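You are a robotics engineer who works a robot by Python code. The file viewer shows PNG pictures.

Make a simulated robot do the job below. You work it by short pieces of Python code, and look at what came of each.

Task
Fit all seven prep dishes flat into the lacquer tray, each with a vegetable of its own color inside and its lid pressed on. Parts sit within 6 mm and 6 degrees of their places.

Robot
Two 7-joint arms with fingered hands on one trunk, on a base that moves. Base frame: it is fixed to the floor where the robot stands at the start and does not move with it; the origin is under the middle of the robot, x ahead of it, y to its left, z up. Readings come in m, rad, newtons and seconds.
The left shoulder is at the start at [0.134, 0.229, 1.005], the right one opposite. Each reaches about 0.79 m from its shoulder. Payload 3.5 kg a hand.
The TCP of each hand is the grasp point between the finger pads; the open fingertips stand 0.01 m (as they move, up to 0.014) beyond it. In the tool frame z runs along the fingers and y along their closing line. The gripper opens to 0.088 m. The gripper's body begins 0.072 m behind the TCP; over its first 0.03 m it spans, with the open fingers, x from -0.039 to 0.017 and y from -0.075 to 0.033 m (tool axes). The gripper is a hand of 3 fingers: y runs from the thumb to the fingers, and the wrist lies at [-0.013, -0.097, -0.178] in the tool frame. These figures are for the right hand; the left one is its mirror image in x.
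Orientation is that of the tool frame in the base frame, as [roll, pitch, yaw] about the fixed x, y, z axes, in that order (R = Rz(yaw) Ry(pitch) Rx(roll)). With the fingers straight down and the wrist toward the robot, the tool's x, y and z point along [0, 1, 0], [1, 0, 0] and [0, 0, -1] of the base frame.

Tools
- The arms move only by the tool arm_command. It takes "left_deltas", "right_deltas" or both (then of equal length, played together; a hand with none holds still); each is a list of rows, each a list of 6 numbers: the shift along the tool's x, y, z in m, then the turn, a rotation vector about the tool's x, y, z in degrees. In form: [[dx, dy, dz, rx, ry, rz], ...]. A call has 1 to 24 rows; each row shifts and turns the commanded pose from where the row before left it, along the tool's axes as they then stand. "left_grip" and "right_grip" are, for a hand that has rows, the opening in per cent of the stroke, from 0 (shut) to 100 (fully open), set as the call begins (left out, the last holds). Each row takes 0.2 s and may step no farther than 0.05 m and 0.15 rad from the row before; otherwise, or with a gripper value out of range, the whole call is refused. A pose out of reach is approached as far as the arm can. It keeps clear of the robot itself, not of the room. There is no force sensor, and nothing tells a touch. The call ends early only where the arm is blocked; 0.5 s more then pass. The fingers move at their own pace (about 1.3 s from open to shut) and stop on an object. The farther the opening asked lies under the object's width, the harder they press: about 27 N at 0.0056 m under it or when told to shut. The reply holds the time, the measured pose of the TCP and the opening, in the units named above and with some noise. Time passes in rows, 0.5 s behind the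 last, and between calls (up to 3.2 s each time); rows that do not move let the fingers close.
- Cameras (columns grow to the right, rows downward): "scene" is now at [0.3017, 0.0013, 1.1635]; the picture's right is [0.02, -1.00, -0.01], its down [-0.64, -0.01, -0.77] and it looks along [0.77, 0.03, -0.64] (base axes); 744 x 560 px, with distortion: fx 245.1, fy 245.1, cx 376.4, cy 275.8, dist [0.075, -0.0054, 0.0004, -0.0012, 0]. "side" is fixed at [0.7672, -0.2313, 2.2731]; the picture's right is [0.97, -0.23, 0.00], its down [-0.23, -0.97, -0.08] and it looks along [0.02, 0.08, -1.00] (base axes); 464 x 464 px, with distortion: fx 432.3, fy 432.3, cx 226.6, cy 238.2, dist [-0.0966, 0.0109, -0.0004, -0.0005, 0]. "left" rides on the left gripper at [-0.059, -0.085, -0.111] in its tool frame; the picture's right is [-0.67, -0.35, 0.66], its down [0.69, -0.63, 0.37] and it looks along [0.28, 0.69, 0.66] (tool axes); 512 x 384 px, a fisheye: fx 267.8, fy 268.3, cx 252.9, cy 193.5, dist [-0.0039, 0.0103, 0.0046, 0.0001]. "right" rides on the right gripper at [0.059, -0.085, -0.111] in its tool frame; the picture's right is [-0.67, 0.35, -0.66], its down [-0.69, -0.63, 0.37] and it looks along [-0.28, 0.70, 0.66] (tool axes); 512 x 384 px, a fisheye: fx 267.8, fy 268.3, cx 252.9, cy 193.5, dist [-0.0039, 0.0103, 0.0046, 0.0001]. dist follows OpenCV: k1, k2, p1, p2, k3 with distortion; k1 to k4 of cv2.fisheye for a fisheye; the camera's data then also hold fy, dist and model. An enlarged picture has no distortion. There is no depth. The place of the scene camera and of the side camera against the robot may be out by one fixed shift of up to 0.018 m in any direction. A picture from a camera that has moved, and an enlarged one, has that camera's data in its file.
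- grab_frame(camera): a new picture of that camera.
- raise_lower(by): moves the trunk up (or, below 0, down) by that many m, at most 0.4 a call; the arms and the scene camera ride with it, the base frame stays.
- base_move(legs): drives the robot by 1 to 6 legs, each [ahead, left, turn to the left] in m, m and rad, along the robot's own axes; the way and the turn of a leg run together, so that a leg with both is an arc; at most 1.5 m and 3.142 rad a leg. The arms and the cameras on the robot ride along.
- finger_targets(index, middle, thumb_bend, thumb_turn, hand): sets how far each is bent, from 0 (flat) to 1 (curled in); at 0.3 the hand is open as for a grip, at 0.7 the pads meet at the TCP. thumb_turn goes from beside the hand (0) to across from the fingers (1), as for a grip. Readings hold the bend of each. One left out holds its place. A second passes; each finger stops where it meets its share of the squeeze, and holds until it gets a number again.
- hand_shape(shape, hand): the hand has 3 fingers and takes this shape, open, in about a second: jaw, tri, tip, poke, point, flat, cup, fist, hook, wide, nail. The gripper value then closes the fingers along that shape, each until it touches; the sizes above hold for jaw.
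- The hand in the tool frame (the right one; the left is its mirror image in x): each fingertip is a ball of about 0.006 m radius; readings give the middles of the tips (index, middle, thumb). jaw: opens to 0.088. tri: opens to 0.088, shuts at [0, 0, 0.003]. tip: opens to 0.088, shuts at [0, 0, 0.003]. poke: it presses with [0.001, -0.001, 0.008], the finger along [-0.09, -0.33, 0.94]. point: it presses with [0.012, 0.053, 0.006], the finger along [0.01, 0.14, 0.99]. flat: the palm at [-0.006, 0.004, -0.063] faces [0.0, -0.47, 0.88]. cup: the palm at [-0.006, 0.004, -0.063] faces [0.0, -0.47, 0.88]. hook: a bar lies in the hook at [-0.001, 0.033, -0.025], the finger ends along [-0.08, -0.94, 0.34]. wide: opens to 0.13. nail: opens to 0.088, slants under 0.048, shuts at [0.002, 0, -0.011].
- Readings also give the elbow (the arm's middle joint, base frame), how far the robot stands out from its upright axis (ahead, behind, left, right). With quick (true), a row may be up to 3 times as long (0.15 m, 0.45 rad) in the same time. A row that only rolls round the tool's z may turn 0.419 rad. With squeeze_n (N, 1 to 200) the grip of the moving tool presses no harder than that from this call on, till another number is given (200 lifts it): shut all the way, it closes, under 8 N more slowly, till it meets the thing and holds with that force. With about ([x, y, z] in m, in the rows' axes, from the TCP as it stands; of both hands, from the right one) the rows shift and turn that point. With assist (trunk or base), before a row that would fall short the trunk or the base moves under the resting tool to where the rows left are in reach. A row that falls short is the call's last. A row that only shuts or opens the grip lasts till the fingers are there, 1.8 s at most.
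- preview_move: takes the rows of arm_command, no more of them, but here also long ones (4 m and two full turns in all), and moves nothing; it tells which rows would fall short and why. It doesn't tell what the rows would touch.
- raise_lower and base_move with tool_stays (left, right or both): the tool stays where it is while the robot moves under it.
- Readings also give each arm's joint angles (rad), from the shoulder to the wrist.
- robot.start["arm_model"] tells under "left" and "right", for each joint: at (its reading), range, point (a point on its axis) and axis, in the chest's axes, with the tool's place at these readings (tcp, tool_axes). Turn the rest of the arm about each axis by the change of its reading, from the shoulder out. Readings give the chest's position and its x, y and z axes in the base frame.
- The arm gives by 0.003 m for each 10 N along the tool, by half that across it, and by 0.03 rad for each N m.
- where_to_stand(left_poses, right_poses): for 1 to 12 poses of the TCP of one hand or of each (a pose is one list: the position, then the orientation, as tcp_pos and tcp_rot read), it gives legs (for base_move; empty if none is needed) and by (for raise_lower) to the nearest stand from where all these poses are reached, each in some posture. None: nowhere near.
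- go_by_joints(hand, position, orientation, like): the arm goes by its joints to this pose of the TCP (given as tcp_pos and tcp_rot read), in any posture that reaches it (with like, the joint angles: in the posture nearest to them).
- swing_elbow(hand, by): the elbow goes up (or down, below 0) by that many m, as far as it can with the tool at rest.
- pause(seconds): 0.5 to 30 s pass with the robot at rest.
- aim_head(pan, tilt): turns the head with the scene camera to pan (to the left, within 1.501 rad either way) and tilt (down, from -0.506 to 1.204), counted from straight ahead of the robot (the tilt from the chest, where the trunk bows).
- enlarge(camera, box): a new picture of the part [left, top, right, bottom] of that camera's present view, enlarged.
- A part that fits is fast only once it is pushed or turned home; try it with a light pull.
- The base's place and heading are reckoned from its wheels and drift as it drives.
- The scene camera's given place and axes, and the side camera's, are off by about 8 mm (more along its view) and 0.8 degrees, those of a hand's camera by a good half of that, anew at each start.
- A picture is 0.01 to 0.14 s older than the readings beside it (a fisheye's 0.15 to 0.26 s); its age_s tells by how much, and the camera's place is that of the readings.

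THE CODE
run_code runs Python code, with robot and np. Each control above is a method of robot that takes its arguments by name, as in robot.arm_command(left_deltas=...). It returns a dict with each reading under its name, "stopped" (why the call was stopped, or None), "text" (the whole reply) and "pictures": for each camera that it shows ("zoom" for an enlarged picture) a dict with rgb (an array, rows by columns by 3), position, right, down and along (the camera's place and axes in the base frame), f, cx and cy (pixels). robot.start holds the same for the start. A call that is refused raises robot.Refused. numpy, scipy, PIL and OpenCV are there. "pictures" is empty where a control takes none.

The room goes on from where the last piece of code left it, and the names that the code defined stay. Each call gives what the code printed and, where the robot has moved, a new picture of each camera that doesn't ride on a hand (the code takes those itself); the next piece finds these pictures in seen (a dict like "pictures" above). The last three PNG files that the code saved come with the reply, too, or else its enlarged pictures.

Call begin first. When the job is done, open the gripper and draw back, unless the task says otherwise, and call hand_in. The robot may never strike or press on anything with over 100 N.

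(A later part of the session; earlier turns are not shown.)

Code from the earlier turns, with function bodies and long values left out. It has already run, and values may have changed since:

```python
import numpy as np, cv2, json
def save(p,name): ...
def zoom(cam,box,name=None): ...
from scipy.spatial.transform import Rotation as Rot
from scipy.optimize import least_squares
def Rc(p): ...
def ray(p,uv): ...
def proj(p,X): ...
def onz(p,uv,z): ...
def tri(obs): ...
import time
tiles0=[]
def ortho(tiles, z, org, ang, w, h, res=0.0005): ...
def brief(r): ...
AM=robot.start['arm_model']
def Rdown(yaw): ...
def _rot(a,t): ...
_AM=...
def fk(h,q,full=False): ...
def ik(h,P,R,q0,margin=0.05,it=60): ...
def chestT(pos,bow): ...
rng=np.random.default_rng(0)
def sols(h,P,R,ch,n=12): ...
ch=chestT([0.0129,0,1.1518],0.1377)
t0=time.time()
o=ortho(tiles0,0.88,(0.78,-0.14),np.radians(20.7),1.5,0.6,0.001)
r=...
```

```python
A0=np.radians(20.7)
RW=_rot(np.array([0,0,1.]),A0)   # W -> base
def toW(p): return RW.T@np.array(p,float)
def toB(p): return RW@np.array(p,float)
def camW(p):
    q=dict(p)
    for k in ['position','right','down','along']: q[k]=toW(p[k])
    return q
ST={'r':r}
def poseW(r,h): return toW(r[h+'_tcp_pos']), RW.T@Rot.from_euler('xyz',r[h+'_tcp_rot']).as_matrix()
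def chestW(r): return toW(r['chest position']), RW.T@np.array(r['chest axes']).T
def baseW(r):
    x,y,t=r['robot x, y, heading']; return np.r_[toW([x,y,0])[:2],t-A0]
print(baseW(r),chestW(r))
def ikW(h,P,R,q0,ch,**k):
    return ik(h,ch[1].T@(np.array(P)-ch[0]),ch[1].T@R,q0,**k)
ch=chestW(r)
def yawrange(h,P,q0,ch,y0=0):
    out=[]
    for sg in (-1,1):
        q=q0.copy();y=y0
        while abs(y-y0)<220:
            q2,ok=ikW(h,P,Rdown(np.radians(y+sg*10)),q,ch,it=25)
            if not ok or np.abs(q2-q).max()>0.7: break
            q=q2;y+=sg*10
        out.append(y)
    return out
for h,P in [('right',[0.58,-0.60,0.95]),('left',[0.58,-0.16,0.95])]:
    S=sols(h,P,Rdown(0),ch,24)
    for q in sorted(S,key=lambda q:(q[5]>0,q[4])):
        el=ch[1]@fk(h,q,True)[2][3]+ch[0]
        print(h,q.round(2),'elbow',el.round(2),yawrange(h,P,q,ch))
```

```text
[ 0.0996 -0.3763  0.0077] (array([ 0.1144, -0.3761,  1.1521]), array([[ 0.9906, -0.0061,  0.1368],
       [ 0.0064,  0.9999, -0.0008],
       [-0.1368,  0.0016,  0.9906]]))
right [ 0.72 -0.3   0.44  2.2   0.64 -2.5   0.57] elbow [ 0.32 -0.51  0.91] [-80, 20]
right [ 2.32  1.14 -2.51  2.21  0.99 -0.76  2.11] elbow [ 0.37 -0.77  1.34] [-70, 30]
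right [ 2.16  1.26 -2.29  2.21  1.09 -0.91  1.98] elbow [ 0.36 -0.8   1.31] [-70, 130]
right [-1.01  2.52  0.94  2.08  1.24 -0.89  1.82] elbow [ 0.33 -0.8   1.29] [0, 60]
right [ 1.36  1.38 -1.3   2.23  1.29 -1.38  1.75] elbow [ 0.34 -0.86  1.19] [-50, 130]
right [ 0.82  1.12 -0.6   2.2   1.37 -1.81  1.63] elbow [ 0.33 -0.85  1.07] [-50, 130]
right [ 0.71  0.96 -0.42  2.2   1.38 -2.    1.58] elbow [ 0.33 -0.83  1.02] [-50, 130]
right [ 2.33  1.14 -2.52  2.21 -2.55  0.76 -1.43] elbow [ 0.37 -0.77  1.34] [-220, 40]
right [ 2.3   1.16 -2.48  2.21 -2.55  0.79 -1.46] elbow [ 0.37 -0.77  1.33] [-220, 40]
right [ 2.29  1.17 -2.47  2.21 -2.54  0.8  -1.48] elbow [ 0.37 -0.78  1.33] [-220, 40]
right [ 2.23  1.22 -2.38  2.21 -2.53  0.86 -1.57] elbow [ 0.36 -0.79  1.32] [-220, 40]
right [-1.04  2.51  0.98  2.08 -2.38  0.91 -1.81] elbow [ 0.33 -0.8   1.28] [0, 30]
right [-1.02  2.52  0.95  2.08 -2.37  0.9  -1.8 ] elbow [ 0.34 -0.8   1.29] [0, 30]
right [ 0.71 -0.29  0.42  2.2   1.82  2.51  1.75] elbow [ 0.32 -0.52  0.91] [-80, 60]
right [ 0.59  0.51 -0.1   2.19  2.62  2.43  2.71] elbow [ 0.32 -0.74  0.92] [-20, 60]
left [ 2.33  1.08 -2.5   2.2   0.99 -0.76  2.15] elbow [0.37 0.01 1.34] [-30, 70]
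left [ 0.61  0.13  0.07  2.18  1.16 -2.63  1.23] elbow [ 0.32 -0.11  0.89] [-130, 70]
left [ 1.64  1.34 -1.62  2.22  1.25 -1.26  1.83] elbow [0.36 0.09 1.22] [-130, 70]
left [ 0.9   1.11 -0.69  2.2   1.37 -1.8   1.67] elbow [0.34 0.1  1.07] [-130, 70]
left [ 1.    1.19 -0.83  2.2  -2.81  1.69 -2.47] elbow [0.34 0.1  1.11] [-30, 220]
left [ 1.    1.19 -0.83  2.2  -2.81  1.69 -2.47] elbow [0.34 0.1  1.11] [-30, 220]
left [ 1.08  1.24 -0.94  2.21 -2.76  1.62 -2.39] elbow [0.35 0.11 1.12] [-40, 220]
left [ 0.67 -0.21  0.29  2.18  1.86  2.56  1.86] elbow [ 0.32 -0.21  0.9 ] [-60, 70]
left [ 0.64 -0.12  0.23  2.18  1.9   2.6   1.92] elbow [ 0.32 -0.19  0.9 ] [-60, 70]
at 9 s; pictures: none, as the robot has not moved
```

```python
CMD={}
def upd(r):
    if 'left_tcp_pos' in r or 'right_tcp_pos' in r:
        ST['r']={**ST['r'],**{k:v for k,v in r.items() if k!='pictures'}}
    if r.get('stopped'): print('STOPPED:',r['stopped'])
    return r
def sync(h=None):
    for k in ([h] if h else ['left','right']): CMD[k]=poseW(ST['r'],k)
def meas(h): return poseW(ST['r'],h)
def yawof(R): return np.degrees(np.arctan2(R[1,1],R[0,1]))
def tiltof(R): return np.degrees(np.arccos(np.clip(-R[2,2],-1,1)))
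def RD(deg): return Rdown(np.radians(deg))
def mkrows(P0,R0,way,step=0.04,astep=0.12):
    rows=[]
    for P1,R1 in way:
        P1=np.array(P1,float)
        rv=Rot.from_matrix(R0.T@R1).as_rotvec()
        n=max(1,int(np.ceil(max(np.linalg.norm(P1-P0)/step,np.linalg.norm(rv)/astep)-1e-9)))
        R=R0.copy();dR=Rot.from_rotvec(rv/n).as_matrix()
        for i in range(n):
            rows.append([float(x) for x in np.r_[R.T@(P1-P0)/n,np.degrees(rv/n)]]); R=R@dR
        P0,R0=P1,R1
    return rows
def status(h):
    P,R=meas(h); r=ST['r']
    print(f"{h} t={r['time_s']} P={P.round(4)} yaw={yawof(R):.1f} tilt={tiltof(R):.1f} err={((P-CMD[h][0])*1000).round(1)} w={r[h+'_gripper_width']} q={np.round(r[h+'_joint angles'],2)} elb={toW(r[h+'_elbow']).round(2)}")
class Short(Exception): pass
def path(h,way,grip=None,step=0.04,astep=0.12,pre=0,post=0,check=True,quiet=False,**kw):
    way=[(np.array(P,float),(RD(R) if np.isscalar(R) else R)) for P,R in way]
    rows=[[0.]*6]*pre+mkrows(*CMD[h],way,step,astep)+[[0.]*6]*post
    for i in range(0,len(rows),24):
        a={h+'_deltas':rows[i:i+24]}
        if grip is not None: a[h+'_grip']=grip
        r=upd(robot.arm_command(**a,**kw))
        ST['last']=r
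        if r.get('stopped'):
            sync(h); status(h); print(r['text'][:600])
            raise Short()
    CMD[h]=way[-1]
    if not quiet: status(h)
    if check and np.linalg.norm(meas(h)[0]-CMD[h][0])>0.008:
        print(r['text'][:800]); sync(h); raise Short()
    return r
def go(h,P=None,R=None,d=None,**kw):
    if P is None: P=CMD[h][0]
    if d is not None: P=np.array(P,float)+d
    if R is None: R=CMD[h][1]
    return path(h,[(P,R)],**kw)
def prev(h,way):
    way=[(np.array(P,float),(RD(R) if np.isscalar(R) else R)) for P,R in way]
    rows=mkrows(*CMD[h],way,0.5,1.0)
    r=robot.preview_move(**{h+'_deltas':rows}); return r['text']
upd(r); sync()
print(prev('left',[([0.5,-0.05,1.15],0)])); print(prev('right',[([0.55,-0.65,1.15],0)]))
r=go('right',[0.55,-0.65,1.15],0); print(r['text']); print(r['pictures'].keys())
r=go('left',[0.5,-0.05,1.15],0)
r=upd(robot.aim_head(pan=0,tilt=0.75))
```

```text
every row is in reach
left fingertips at the last pose, as now bent (base frame): [[0.531, 0.143, 1.149], [0.527, 0.157, 1.148], [0.437, 0.113, 1.15]]
every row is in reach
right fingertips at the last pose, as now bent (base frame): [[0.788, -0.391, 1.15], [0.793, -0.403, 1.149], [0.697, -0.43, 1.151]]
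right t=10.9 P=[ 0.5474 -0.6474  1.1517] yaw=0.3 tilt=0.0 err=[-2.6  2.6  1.7] w=0.0877 q=[ 1.25  1.49 -0.45  2.15  2.11 -2.    1.62] elb=[ 0.31 -0.88  1.21]
time_s: 10.9
left_tcp_pos: [0.6823, -0.2086, 1.2409]
left_tcp_rot: [-3.136, -0.005, 1.937]
left_gripper_width: 0.0879
left_shape: jaw
left_bend: [0.3, 0.3, 0.3, 0.97]
left_fingertips: [[-0.0053, 0.0487, 0.0027], [0.0086, 0.0498, 0.0037], [0.0009, -0.0497, 0.0008]]
left_joint angles: [2.566, 0.613, -1.663, 1.473, -1.787, 1.632, -2.278]
left_elbow: [0.3917, -0.0164, 1.4092]
right_tcp_pos: [0.7409, -0.4121, 1.1517]
right_tcp_rot: [-3.141, 0.0, 1.937]
right_gripper_width: 0.0877
right_shape: jaw
right_bend: [0.3, 0.3, 0.3, 0.97]
right_fingertips: [[0.0053, 0.049, 0.002], [-0.0086, 0.05, 0.0022], [-0.0002, -0.05, 0.0017]]
right_joint angles: [1.251, 1.492, -0.454, 2.155, 2.112, -1.998, 1.62]
right_elbow: [0.598, -0.7102, 1.2114]
right joints allow a turn about the tool's z of: [1.047, -1.571]
trunk travel left (down, up): [-0.229, 0.225]
robot x, y, heading: [0.2262, -0.3168, 0.369]
stands out: [0.527, 0.265, 0.296, 0.574]
chest position: [0.2412, -0.311, 1.1498]
chest axes: [[0.9241, 0.356, -0.1391], [-0.3593, 0.9332, 0.0012], [0.1303, 0.0489, 0.9903]]
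head pan, tilt: [0.026, 0.323]
dict_keys([])
left t=14.3 P=[ 0.4996 -0.0488  1.1501] yaw=0.2 tilt=0.1 err=[-0.4  1.2  0.1] w=0.0879 q=[ 2.41  1.95 -1.8   2.28 -1.98  1.54 -2.78] elb=[0.19 0.14 1.27]
at 16 s; pictures: scene, side
```

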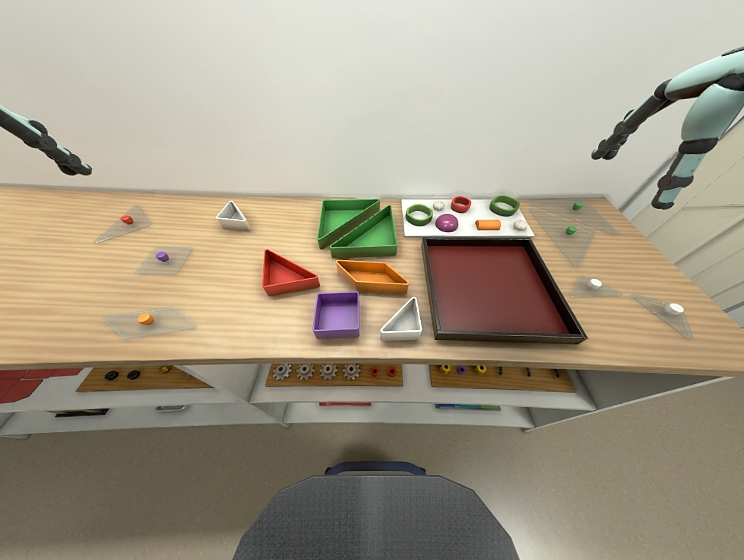

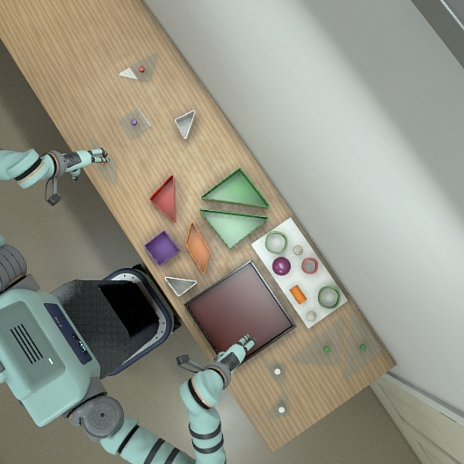

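```python
def grab(cam): return camW(robot.grab_frame(camera=cam)['pictures'][cam])
def zoomW(cam,box,name=None):
    return camW(zoom(cam,box,name))
tilesW=[camW(t) for t in tiles0]
go('right',[0.58,-0.42,1.02],0)
g=grab('right'); save(g,'a.png')
z=zoomW('right',[150,100,350,250],'b.png'); print({a:(b if a!='rgb' else b.shape) for a,b in z.items()}); print({a:(b if a!='rgb' else b.shape) for a,b in g.items()})
z=zoomW('right',[0,150,200,300],'c.png'); print({a:(b if a!='rgb' else b.shape) for a,b in z.items()})
P,R=meas('right'); print(R.T@(g['position']-P), R.T@Rc(g))
```

```text
right t=18.2 P=[ 0.5804 -0.4193  1.0231] yaw=0.3 tilt=0.1 err=[0.4 0.7 3.1] w=0.0877 q=[ 1.48  0.74 -1.    2.05  1.69 -2.18  2.22] elb=[ 0.46 -0.71  1.14]
{'position': array([ 0.4948, -0.3595,  1.1334]), 'right': array([ 0.3516, -0.6665,  0.6573]), 'down': array([-0.6252, -0.6898, -0.365 ]), 'along': array([ 0.6967, -0.2826, -0.6593]), 'f': 624.7, 'cx': 264.1, 'cy': 305.3, 'age_s': 0.169, 'rgb': (512, 512, 3)}
{'position': array([ 0.4948, -0.3595,  1.1334]), 'right': array([ 0.3516, -0.6665,  0.6573]), 'down': array([-0.6252, -0.6898, -0.365 ]), 'along': array([ 0.6967, -0.2826, -0.6593]), 'f': 267.8, 'cx': 252.9, 'cy': 193.5, 'fy': 268.3, 'dist': array([-0.0039,  0.0103,  0.0046,  0.0001]), 'model': 'fisheye', 'age_s': 0.169, 'rgb': (384, 512, 3)}
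{'position': array([ 0.4948, -0.3595,  1.1334]), 'right': array([ 0.3516, -0.6665,  0.6573]), 'down': array([-0.6252, -0.6898, -0.365 ]), 'along': array([ 0.6967, -0.2826, -0.6593]), 'f': 401.8, 'cx': 592.5, 'cy': 178.8, 'age_s': 0.169, 'rgb': (512, 512, 3)}
[ 0.0602 -0.0853 -0.1104] [[-0.6692 -0.6858 -0.2861]
 [ 0.348  -0.6295  0.6946]
 [-0.6564  0.3653  0.66  ]]
at 18 s; pictures: scene, side, a.png, b.png, c.png
```

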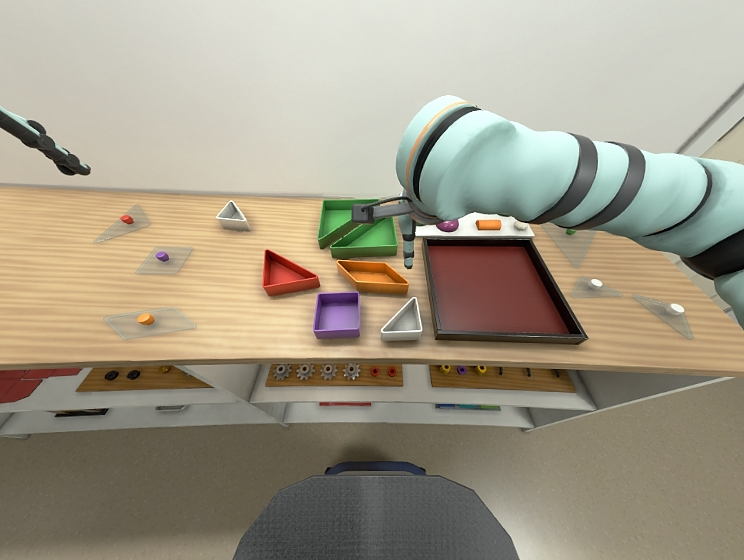

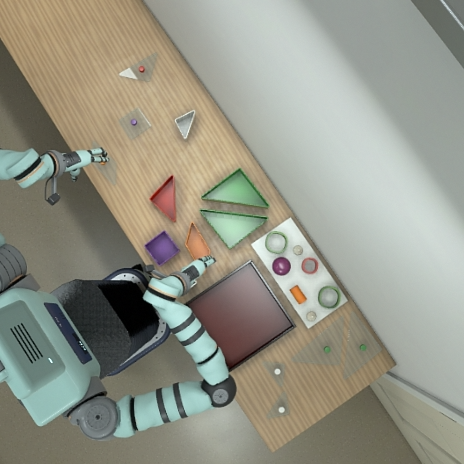

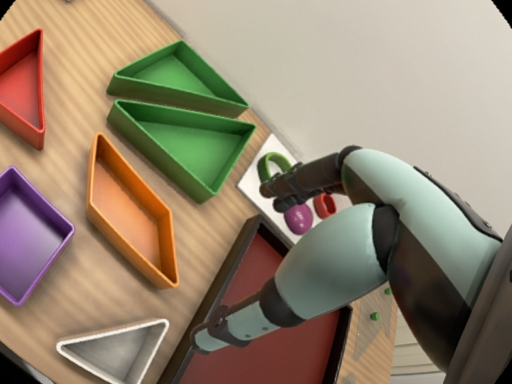

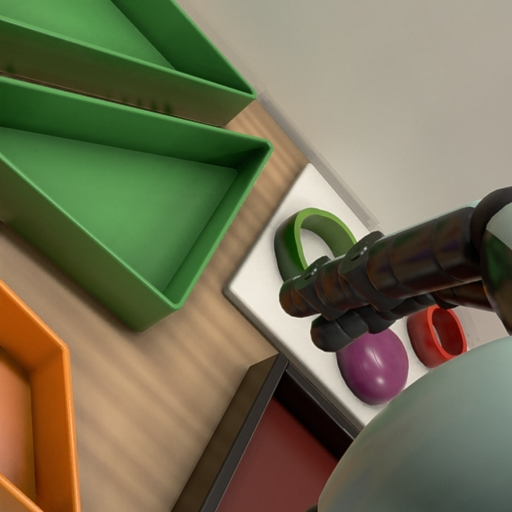

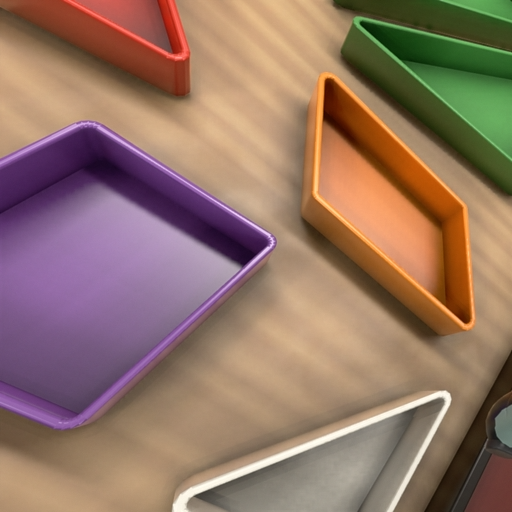

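```python
def RDt(yaw,tx=0,ty=0): return RD(yaw)@Rot.from_euler('xy',[tx,ty],degrees=True).as_matrix()
CAL={'right':[], 'left':[]}
poses=[([0.58,-0.42,1.02],RDt(0)),([0.62,-0.38,0.99],RDt(-30)),([0.66,-0.33,1.06],RDt(0,-20,0)),([0.60,-0.33,1.0],RDt(35)),([0.62,-0.30,1.02],RDt(70)),([0.58,-0.30,1.05],RDt(105)),([0.58,-0.36,1.03],RDt(40,0,20)),([0.56,-0.40,1.08],RDt(20,-15,-20)),([0.52,-0.42,0.99],RDt(10,10,0))]
print(prev('right',poses))
for P,R in poses:
    try: go('right',P,R)
    except Short: continue
    upd(robot.pause(seconds=0.5))
    g=grab('right'); Pm,Rm=meas('right')
    print('   ',(Rm.T@(g['position']-Pm)).round(4), (CMD['right'][1].T@(g['position']-CMD['right'][0])).round(4))
    CAL['right'].append((g,Pm,Rm))
ims=[c[0]['rgb'] for c in CAL['right']]
while len(ims)%3: ims.append(ims[0]*0)
save(np.vstack([np.hstack(ims[i:i+3]) for i in range(0,len(ims),3)]),'a.png')
```

```text
every row is in reach
right fingertips at the last pose, as now bent (base frame): [[0.673, -0.179, 0.981], [0.681, -0.191, 0.98], [0.592, -0.233, 0.999]]
right t=18.5 P=[ 0.5805 -0.4191  1.0231] yaw=0.3 tilt=0.1 err=[0.5 0.9 3.1] w=0.0877 q=[ 1.48  0.74 -1.    2.05  1.69 -2.18  2.22] elb=[ 0.46 -0.71  1.14]
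    [ 0.0603 -0.0852 -0.1104] [ 0.0608 -0.0851 -0.1135]
right t=20.5 P=[ 0.6204 -0.377   0.9905] yaw=-30.1 tilt=0.2 err=[0.4 3.  0.5] w=0.0877 q=[ 1.68  0.49 -1.28  1.65  1.85 -2.32  2.8 ] elb=[ 0.48 -0.62  1.17]
    [ 0.0607 -0.0846 -0.1109] [ 0.0628 -0.0866 -0.1113]
right t=22.7 P=[ 0.6599 -0.3298  1.0624] yaw=0.3 tilt=20.4 err=[-0.1  0.2  2.4] w=0.0877 q=[ 1.63  0.48 -1.14  1.74  1.23 -2.02  2.13] elb=[ 0.48 -0.63  1.16]
    [ 0.0614 -0.0858 -0.1098] [ 0.0614 -0.086  -0.1115]
right t=24.7 P=[ 0.5999 -0.3279  1.0007] yaw=35.3 tilt=0.3 err=[-0.1  2.1  0.7] w=0.0877 q=[ 1.48  0.59 -1.04  1.8   1.46 -1.6   1.34] elb=[ 0.47 -0.67  1.13]
    [ 0.0605 -0.0835 -0.1105] [ 0.0624 -0.0826 -0.1108]
right t=27.0 P=[ 0.6205 -0.298   1.0216] yaw=70.0 tilt=0.2 err=[0.5 2.  1.6] w=0.0877 q=[ 1.48  0.48 -0.9   1.47  1.78 -1.46  0.41] elb=[ 0.47 -0.64  1.12]
    [ 0.0608 -0.0832 -0.1102] [ 0.0613 -0.081  -0.1115]
right t=29.1 P=[ 0.5781 -0.2995  1.0517] yaw=105.3 tilt=0.2 err=[-1.9  0.5  1.7] w=0.0877 q=[ 1.52  0.42 -0.81  1.34  2.25 -1.74 -0.11] elb=[ 0.48 -0.62  1.13]
    [ 0.058  -0.0827 -0.11  ] [ 0.0594 -0.0814 -0.1121]
right t=32.0 P=[ 0.5807 -0.3584  1.0319] yaw=39.9 tilt=19.9 err=[0.7 1.6 1.9] w=0.0877 q=[ 1.38  0.79 -0.91  1.85  1.74 -1.32  1.11] elb=[ 0.45 -0.74  1.12]
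    [ 0.0604 -0.0845 -0.1101] [ 0.0618 -0.083  -0.1115]
right t=34.4 P=[ 0.5593 -0.3978  1.0826] yaw=25.4 tilt=25.0 err=[-0.7  2.2  2.6] w=0.0877 q=[ 1.82  0.79 -1.26  2.22  1.55 -2.05  1.98] elb=[ 0.46 -0.7   1.24]
    [ 0.0588 -0.0835 -0.1108] [ 0.0604 -0.0824 -0.1135]
right t=36.5 P=[ 0.521  -0.4183  0.9915] yaw=10.0 tilt=10.0 err=[1.  1.7 1.5] w=0.0877 q=[ 1.63  0.86 -1.23  2.17  1.77 -1.84  2.08] elb=[ 0.45 -0.73  1.19]
    [ 0.0601 -0.0843 -0.1104] [ 0.0614 -0.0839 -0.1126]
at 37 s; pictures: scene, side, a.png
```

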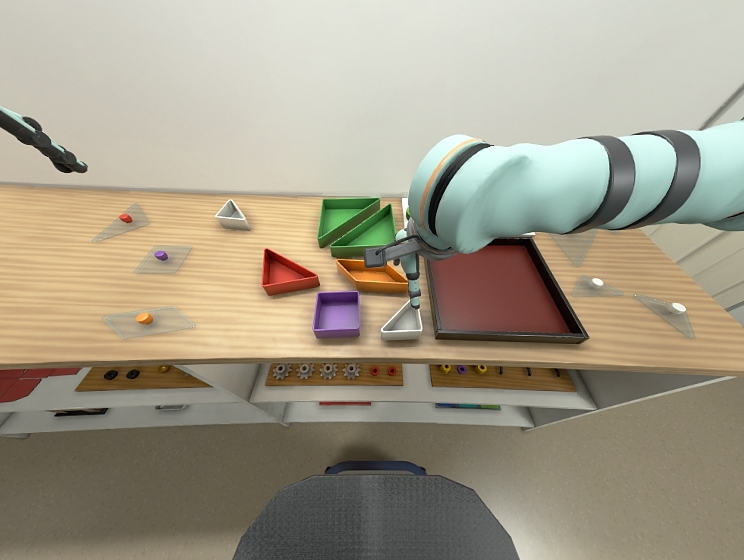

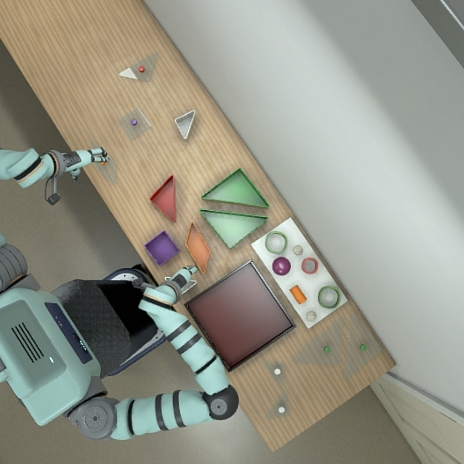

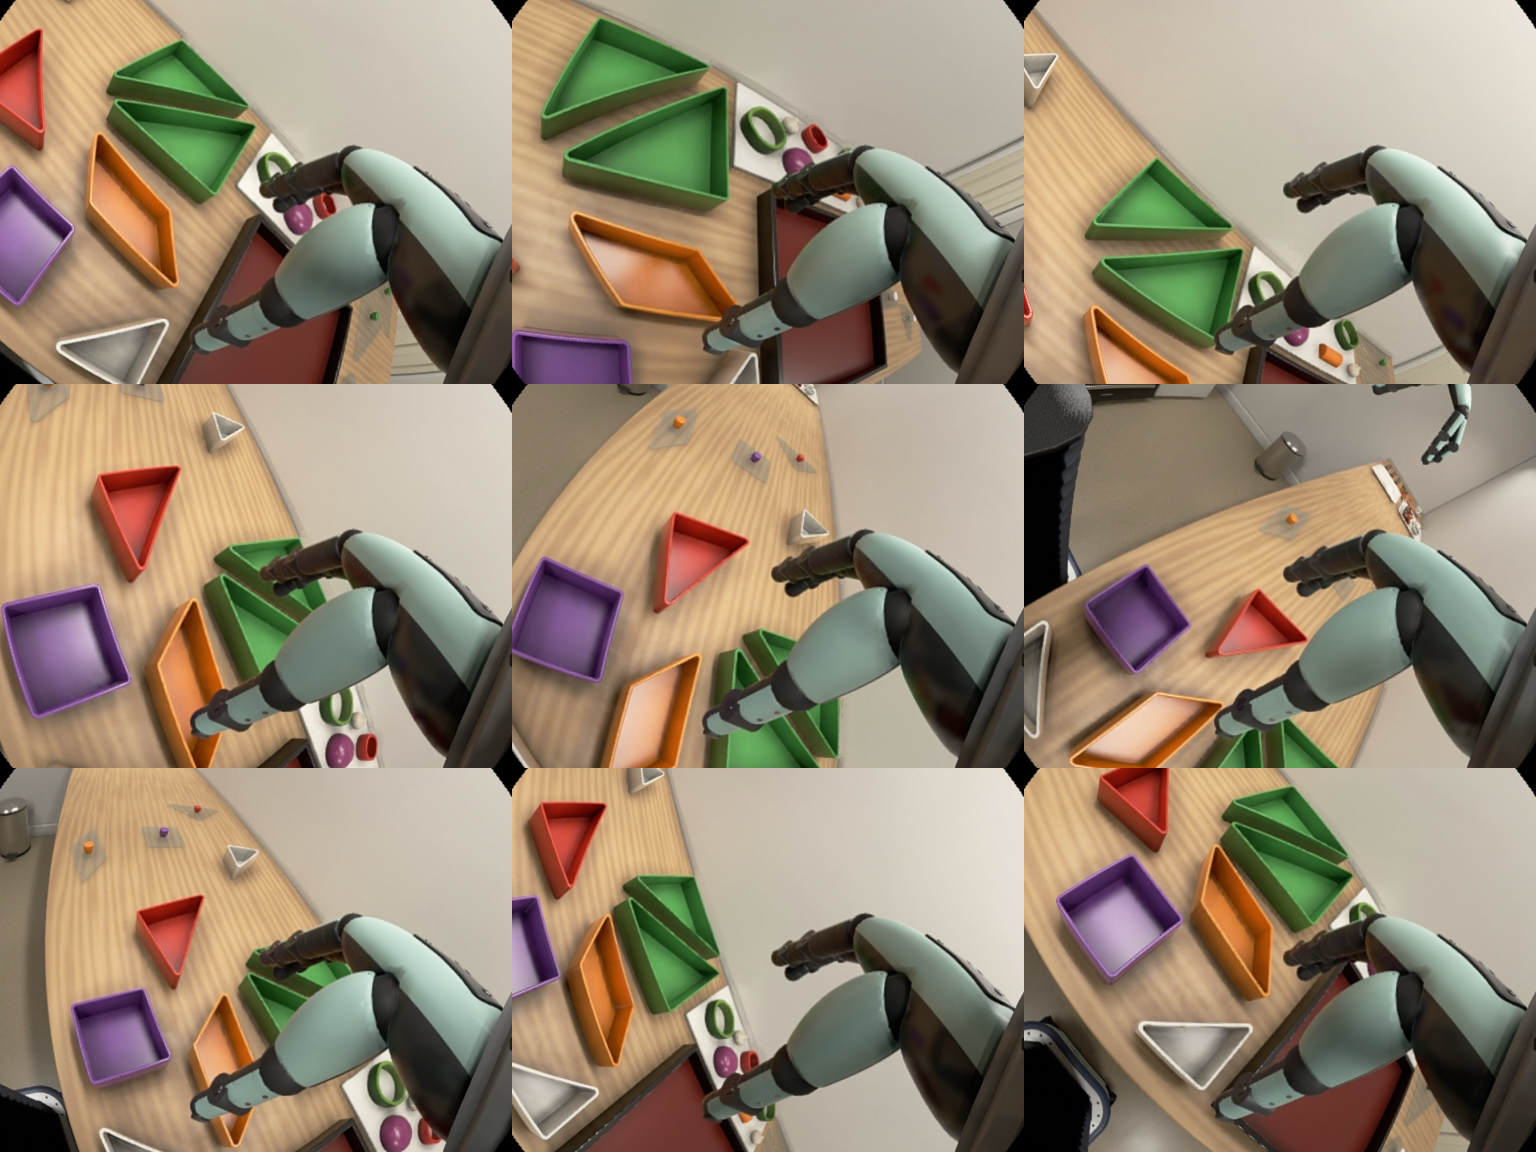

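```python
go('right',[0.52,-0.68,1.10],0)
def boxfor(p,X,pad=8,minw=0):
    uv=proj(p,X); H,Wd=p['rgb'].shape[:2]
    lo=uv.min(0)-pad; hi=uv.max(0)+pad
    c=(lo+hi)/2; s=np.maximum(hi-lo,minw)
    lo=c-s/2; hi=c+s/2
    return [int(max(0,lo[0])),int(max(0,lo[1])),int(min(Wd,hi[0])),int(min(H,hi[1]))]
CAL['scene']=[]
for pan,tilt in [(0,0.75),(0.5,0.6),(-0.5,0.9),(0,0.45)]:
    upd(robot.aim_head(pan=pan,tilt=tilt)); upd(robot.pause(seconds=0.5))
    g=grab('scene')
    z=zoomW('scene',boxfor(g,[[0.46,-0.10,0.88],[0.46,-0.48,0.88],[0.88,-0.18,0.92],[0.88,-0.46,0.92]]))
    CAL['scene'].append(z); print(z['position'],z['f'],ST['r']['chest position'])
upd(robot.aim_head(pan=0,tilt=0.7))
SP=dict(L=0.24,g=0.001,rc=0.005,H=0.032,z0=0.88,b=0.0008)
def nominal(kind,L):
    if kind in 'LMS':
        h={'L':L,'M':L/np.sqrt(2),'S':L/2}[kind]; return np.array([[h/3,0],[-h/6,h/2],[-h/6,-h/2]])
    if kind=='Q': s=L/np.sqrt(8)/2; return np.array([[s,-s],[s,s],[-s,s],[-s,-s]])
    if kind=='P': return np.array([[3,-1],[1,1],[-3,1],[-1,-1]])*L/8
    if kind=='T': s=L/2; return np.array([[s,-s],[s,s],[-s,s],[-s,-s]])
def inset(V,g):
    n=len(V);E=np.roll(V,-1,0)-V;E/=np.linalg.norm(E,axis=1,keepdims=True);N=np.c_[E[:,1],-E[:,0]]
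    d=(N*V).sum(1)-g
    return np.array([np.linalg.solve(np.array([N[i-1],N[i]]),[d[i-1],d[i]]) for i in range(n)]),N
def outline(kind,L,g,rc,ns=14,na=3):
    C,N=inset(nominal(kind,L),g+rc); P=[];Nn=[]
    for i in range(len(C)):
        a0=np.arctan2(N[i-1,1],N[i-1,0]);a1=np.arctan2(N[i,1],N[i,0]);a1=a0+(a1-a0)%(2*np.pi)
        for a in a0+(a1-a0)*(np.arange(na)+0.5)/max(na,1):
            n=np.array([np.cos(a),np.sin(a)]);P.append(C[i]+rc*n);Nn.append(n)
        for t in (np.arange(ns)+0.5)/ns:
            P.append(C[i]*(1-t)+C[(i+1)%len(C)]*t+rc*N[i]);Nn.append(N[i])
    return np.array(P),np.array(Nn)
def R2(t): return np.array([[np.cos(t),-np.sin(t)],[np.sin(t),np.cos(t)]])
def place(P,pose): return P@R2(pose[2]).T+pose[:2]
def sil(cam,P,N,zb,zt,b,face=None):
    c=cam['position']; dn=((c[:2]-P)*N).sum(1)
    if face is None: face=dn>0
    zc=np.where(face,zb+b,zt-b); dz=c[2]-zc; nn=np.hypot(dn,dz)
    mn=dz/nn; mz=-dn/nn
    X=np.c_[P-b*N+b*mn[:,None]*N, zc+b*mz]
    return X,np.c_[mn[:,None]*N,mz],face
def isobj(col,rgb):
    R,G,B=[rgb[...,i].astype(float)+1 for i in range(3)]
    if col=='green': return (G>R*1.08)&(G>B*1.1)
    if col=='red': return (R>G*1.7)&(G<B*1.6)
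    if col=='orange': return (R>B*2.3)&(R>G*1.35)&(G>B*1.3)
    if col=='purple': return (B>G*1.12)
    if col=='white': return (R<B*1.3)&(G<R*1.08)&(B<G*1.12)&(G>70)
def lab(cam):
    if '_lab' not in cam: cam['_lab']=cv2.cvtColor(cv2.GaussianBlur(cam['rgb'],(0,0),0.7).astype(np.float32)/255,cv2.COLOR_RGB2Lab)
    return cam['_lab']
def edges(cam,X,M,col,win,wl=0.6,minstr=2.0):
    uv=proj(cam,X); T=np.cross(M,X-cam['position']);T/=np.linalg.norm(T,axis=1,keepdims=True)
    t2=proj(cam,X+T*1e-4)-uv; t2/=np.linalg.norm(t2,axis=1,keepdims=True); n=np.c_[t2[:,1],-t2[:,0]]
    m2=(proj(cam,X+M*1e-4)-uv); sc=(m2*n).sum(1); n*=np.sign(sc)[:,None]; sc=np.abs(sc)/1e-4   # px per m
    w=max(2.0,np.median(sc)*win); s=np.arange(-np.ceil(w)-3,np.ceil(w)+3.01,0.5)
    G=(uv[:,None]+s[None,:,None]*n[:,None]).astype(np.float32)
    H,Wd=cam['rgb'].shape[:2]
    ok=(G[...,0].min(1)>1)&(G[...,0].max(1)<Wd-2)&(G[...,1].min(1)>1)&(G[...,1].max(1)<H-2)&((X-cam['position'])@cam['along']>0.02)
    Lb=cv2.remap(lab(cam),G[...,0],G[...,1],cv2.INTER_LINEAR)*[wl,1,1]
    gr=np.zeros(G.shape[:2]);gr[:,2:-2]=np.linalg.norm(Lb[:,4:]-Lb[:,:-4],axis=2)
    val=np.zeros(gr.shape,bool)
    if col:
        o=isobj(col,cv2.remap(cam['rgb'],G[...,0],G[...,1],cv2.INTER_LINEAR))
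        val[:,5:-5]=o[:,:-10]&~o[:,10:]
    else: val[:,5:-5]=True
    pk=np.zeros(gr.shape,bool);pk[:,1:-1]=(gr[:,1:-1]>=gr[:,2:])&(gr[:,1:-1]>=gr[:,:-2])
    scr=gr*val*pk*np.exp(-0.5*(s/w)**2)
    k=np.clip(scr.argmax(1),1,len(s)-2);i=np.arange(len(k)); ok&=scr[i,k]>minstr
    a,b_,c=gr[i,k-1],gr[i,k],gr[i,k+1]; off=s[k]+0.5*np.clip(0.5*(a-c)/np.minimum(a-2*b_+c,-1e-6),-1,1)
    return uv+off[:,None]*n,n,sc,ok
def corr(cam,d):
    q=dict(cam);R=Rc(cam); q['position']=cam['position']+R@d[:3]; R=R@Rot.from_rotvec(d[3:6]).as_matrix()
    q['right'],q['down'],q['along']=R.T
    return q
# first guesses from the side mosaic
def pxW(px): return np.array([toW([0.78,-0.14,0])[0]-(px[1]-300)*0.001, toW([0.78,-0.14,0])[1]-(px[0]-750)*0.001])
def fromcorners(cs,kind,zfrom=0.88,zto=0.912):
    P=np.array([pxW(c) for c in cs]); c=tilesW[0]['position']; P=c[:2]+(P-c[:2])*(c[2]-zto)/(c[2]-zfrom)
    m=P.mean(0)
    d=P[0]-m if kind in 'LMS' else P[0]-P[1]
    return np.r_[m,np.arctan2(d[1],d[0])]
D={'G1':('L','green',fromcorners([(565,111),(730,101),(574,276)],'L')),
   'G2':('L','green',fromcorners([(768,292),(757,125),(602,301)],'L')),
   'R':('M','red',fromcorners([(483,416),(459,302),(599,389)],'M')),
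   'O':('P','orange',fromcorners([(622,338),(738,345),(790,407),(675,400)],'P')),
   'Q':('Q','purple',fromcorners([(597,428),(601,514),(687,511),(684,424)],'Q')),
   'W1':('S','white',fromcorners([(802,514),(798,433),(722,517)],'S')),
   'W2':('S','white',fromcorners([(306,201),(318,121),(387,210)],'S'))}
for k,v in D.items(): print(k,v[2][:2],np.degrees(v[2][2]))
def draw(cam,X,col=(255,255,0),im=None,closed=True,s=1):
    if im is None: im=cv2.resize(cam['rgb'],None,fx=s,fy=s,interpolation=cv2.INTER_CUBIC) if s!=1 else cam['rgb'].copy()
    uv=(proj(cam,X)+0.5)*s-0.5
    if np.abs(uv).max()<1e4: cv2.polylines(im,[np.round(uv*16).astype(np.int32)],closed,col,1,cv2.LINE_AA,4)
    return im
def drawD(cam,poses,sp=SP,s=1):
    im=None
    for k,p in poses.items():
        P,N=outline(D[k][0],sp['L'],sp['g'],sp['rc']); P=place(P,p)
        im=draw(cam,np.c_[P,np.full(len(P),sp['z0']+sp['H'])],im=im,s=s)
    return im
PO={k:v[2].copy() for k,v in D.items()}
save(drawD(CAL['scene'][0],PO),'a.png'); save(np.hstack([drawD(CAL['right'][i][0],PO) for i in (0,4,8)]),'b.png')
```

```text
right t=39.6 P=[ 0.5198 -0.6792  1.1021] yaw=0.2 tilt=0.0 err=[-0.2  0.8  2.1] w=0.0877 q=[ 1.43  1.87 -0.92  2.33  1.93 -1.44  1.37] elb=[ 0.22 -0.9   1.25]
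[ 0.2652 -0.3743  1.3276] 851.1 [0.2401, -0.3102, 1.1485]
[ 0.2618 -0.3205  1.3445] 594.2 [0.2401, -0.3102, 1.1485]
[ 0.2417 -0.419   1.316 ] 531.5 [0.2401, -0.3102, 1.1485]
[ 0.2836 -0.3741  1.3586] 736.1 [0.2401, -0.3102, 1.1485]
G1 [ 0.8133 -0.2844] 48.30520361672741
G2 [ 0.7384 -0.3685] -131.75386631300717
R [ 0.6117 -0.1776] 146.87626440375965
O [ 0.6083 -0.3658] 86.54668374946887
Q [ 0.5138 -0.3033] 2.6630007660671486
W1 [ 0.4955 -0.432 ] -132.87890360333859
W2 [ 0.799 -0.005] 127.3595932389732
at 48 s; pictures: scene, side, a.png, b.png
```

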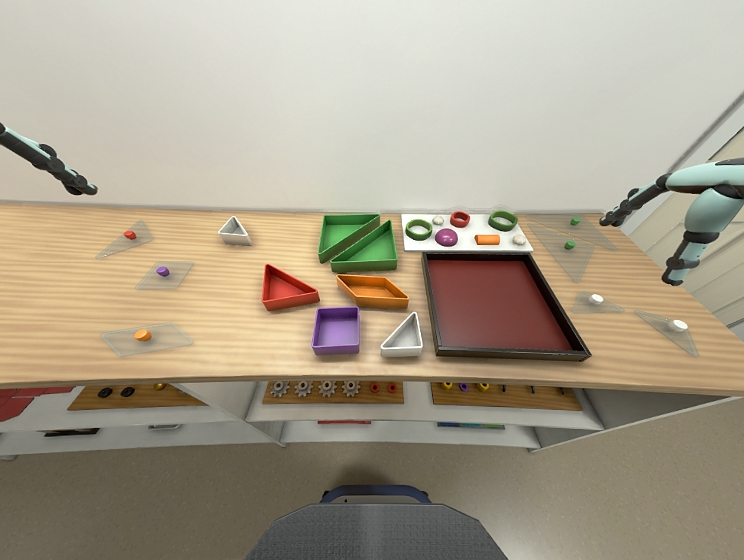

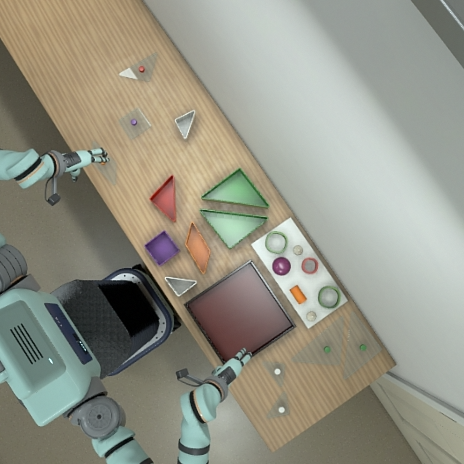

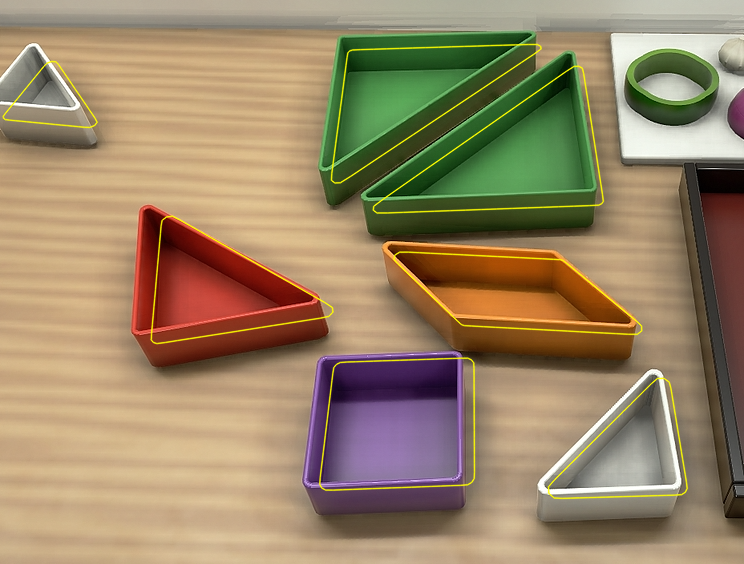

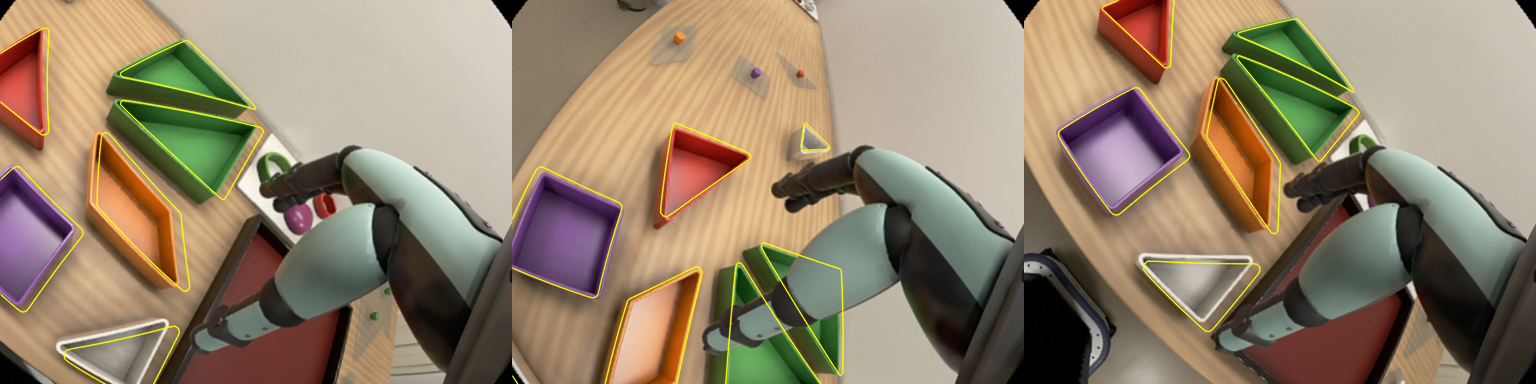

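```python
hm=np.zeros((384,512),np.uint8)
cv2.fillPoly(hm,[np.array([(254,178),(340,140),(365,140),(440,175),(512,235),(512,384),(440,384),(390,295),(330,325),(215,362),(184,348),(188,322),(268,272),(298,232),(330,208),(276,218)])],1)
keys=list(D)
views=[]
for g,_,_ in CAL['right']: views.append(('right',g))
for z in CAL['scene']: views.append(('scene',z))
for t in tilesW:
    uv=proj(t,np.array([np.r_[PO[k][:2],0.9] for k in keys]))
    if ((uv>-120)&(uv<584)).all(1).any(): views.append(('side',t))
nv=len(views); pv=[i for i,v in enumerate(views) if v[0]!='side']
def unpack(x):
    po={k:x[3*i:3*i+3] for i,k in enumerate(keys)}; j=3*len(keys)
    sp=dict(L=x[j],g=x[j+1],rc=x[j+2],H=x[j+3],z0=x[j+4],b=0.0008); j+=5
    cc={'right':x[j:j+6],'scene':x[j+6:j+12],'side':x[j+12:j+18]}; j+=18
    sh=x[j:j+3]; j+=3
    dv={v:x[j+6*i:j+6*i+6] for i,v in enumerate(pv)}
    return po,sp,cc,sh,dv
def camsof(cc,sh,dv):
    out=[]
    for i,(n,c) in enumerate(views):
        q=corr(c,cc[n]+(dv[i] if i in dv else 0))
        if n=='scene': q['position']=q['position']+sh
        out.append(q)
    return out
x=np.r_[np.concatenate([PO[k] for k in keys]),0.24,0.001,0.005,0.032,0.88,np.zeros(21+6*len(pv))]
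for _,c in views: lab(c)
def gather(x,win):
    po,sp,cc,sh,dv=unpack(x); cs=camsof(cc,sh,dv); ob=[]
    for i,c in enumerate(cs):
        for k in keys:
            P,N=outline(D[k][0],sp['L'],sp['g'],sp['rc'],10,2); P=place(P,po[k]);N=N@R2(po[k][2]).T
            X,M,f=sil(c,P,N,sp['z0'],sp['z0']+sp['H'],sp['b'])
            e,n,sc,ok=edges(c,X,M,D[k][1],win)
            if views[i][0]=='right':
                ok&=hm[np.clip(e[:,1],0,383).astype(int),np.clip(e[:,0],0,511).astype(int)]==0
            if ok.sum()>4: ob.append((i,k,f,e,n,sc,ok))
    return ob
def resid(x,ob,sig,split=False):
    po,sp,cc,sh,dv=unpack(x); cs=camsof(cc,sh,dv); r=[]
    O={}
    for k in keys:
        P,N=outline(D[k][0],sp['L'],sp['g'],sp['rc'],10,2); O[k]=(place(P,po[k]),N@R2(po[k][2]).T)
    for i,k,f,e,n,sc,ok in ob:
        X,M,_=sil(cs[i],O[k][0][ok],O[k][1][ok],sp['z0'],sp['z0']+sp['H'],sp['b'],f[ok])
        r.append(((proj(cs[i],X)-e[ok])*n[ok]).sum(1)/sc[ok])
    if split: return r
    r=np.concatenate(r)/sig; r=np.sign(r)*np.sqrt(np.log1p(r*r))*0.6
    pr=[cc['right']/np.r_[[0.003]*3,[0.006]*3],cc['scene']/np.r_[[0.007]*3,[0.012]*3],cc['side']/np.r_[[0.02]*3,[0.02]*3],sh/0.008]
    pr+= [d/np.r_[[0.0007]*3,[0.002]*3] for d in dv.values()]
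    return np.r_[r,np.concatenate(pr)]
t0=time.time()
for win,sig in [(0.012,0.005),(0.008,0.003),(0.004,0.0012),(0.002,0.0006),(0.0015,0.0004)]:
    ob=gather(x,win)
    x=least_squares(resid,x,args=(ob,sig),x_scale=0.003,max_nfev=5).x
    rr=np.concatenate(resid(x,ob,sig,True)); po,sp,cc,sh,dv=unpack(x)
    print(win,len(rr),np.median(np.abs(rr))*1000,{k:round(float(v),4) for k,v in sp.items()},time.time()-t0)
print(cc,sh)
for i in dv: print(views[i][0],(dv[i]*1000).round(1))
for k in keys: print(k,po[k][:2],np.degrees(po[k][2]))
cs=camsof(cc,sh,dv)
save(drawD(cs[9],po,sp,2),'a.png'); save(np.hstack([drawD(cs[i],po,sp,2)[:,:600] for i in (0,4,8)]),'b.png')
```

```text
0.012 2182 0.7730191028044974 {'L': 0.2389, 'g': 0.0017, 'rc': 0.0058, 'H': 0.0356, 'z0': 0.8672, 'b': 0.0008} 12.339503288269043
0.008 2360 0.4868852987833218 {'L': 0.2385, 'g': 0.0017, 'rc': 0.0049, 'H': 0.0365, 'z0': 0.8663, 'b': 0.0008} 24.871981859207153
0.004 2324 0.29550408804570183 {'L': 0.2388, 'g': 0.0015, 'rc': 0.0048, 'H': 0.0366, 'z0': 0.8652, 'b': 0.0008} 37.36824083328247
0.002 2289 0.1943969111418965 {'L': 0.2395, 'g': 0.0013, 'rc': 0.0049, 'H': 0.0359, 'z0': 0.8649, 'b': 0.0008} 50.304880142211914
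0.0015 2209 0.15253094809748946 {'L': 0.2397, 'g': 0.0011, 'rc': 0.005, 'H': 0.0352, 'z0': 0.865, 'b': 0.0008} 64.05385899543762
{'right': array([-0.0004, -0.0049,  0.0084, -0.0068,  0.0027, -0.0042]), 'scene': array([-0.0042, -0.0054,  0.019 , -0.005 , -0.0001, -0.0049]), 'side': array([-0.0073,  0.0066,  0.0087,  0.0112,  0.0078, -0.0021])} [-0.0007 -0.0021 -0.0144]
right [-0.2 -0.1  0.   1.6 -0.2  0.7]
right [ 0.3 -0.   0.5  0.   0.7  0.3]
right [ 0.6 -0.4  0.4  1.6  0.8  1.6]
right [ 0.3  0.2 -0.2 -1.4 -0.4 -1.9]
right [ 0.4  0.3 -0.1 -1.  -0.9 -1.6]
right [ 0.  -0.1 -0.1 -0.5  0.6 -0.2]
right [-0.7 -0.7  0.8 -1.8 -2.4 -0.1]
right [-0.6  0.2 -0.5 -1.   0.9 -0.2]
right [-0.2  0.3 -0.4  1.8  1.2  0.8]
scene [ 0.  -0.1  0.1  0.1 -0.1 -0.1]
scene [-0.2  0.1 -0.  -0.   0.4 -0.8]
scene [ 0.1  0.1  0.1 -0.4  0.1  0.1]
scene [ 0.1 -0.  -0.   0.2 -0.4  0.7]
G1 [ 0.8219 -0.2763] 48.15562627731737
G2 [ 0.7492 -0.3597] -131.00718527372496
R [ 0.6205 -0.1689] 148.6502409580092
O [ 0.6166 -0.3584] 86.29601912780451
Q [ 0.5214 -0.2957] 3.218989248258712
W1 [ 0.5053 -0.4243] -131.9060756203553
W2 [0.8107 0.0047] 128.24040726893344
at 48 s; pictures: a.png, b.png
```

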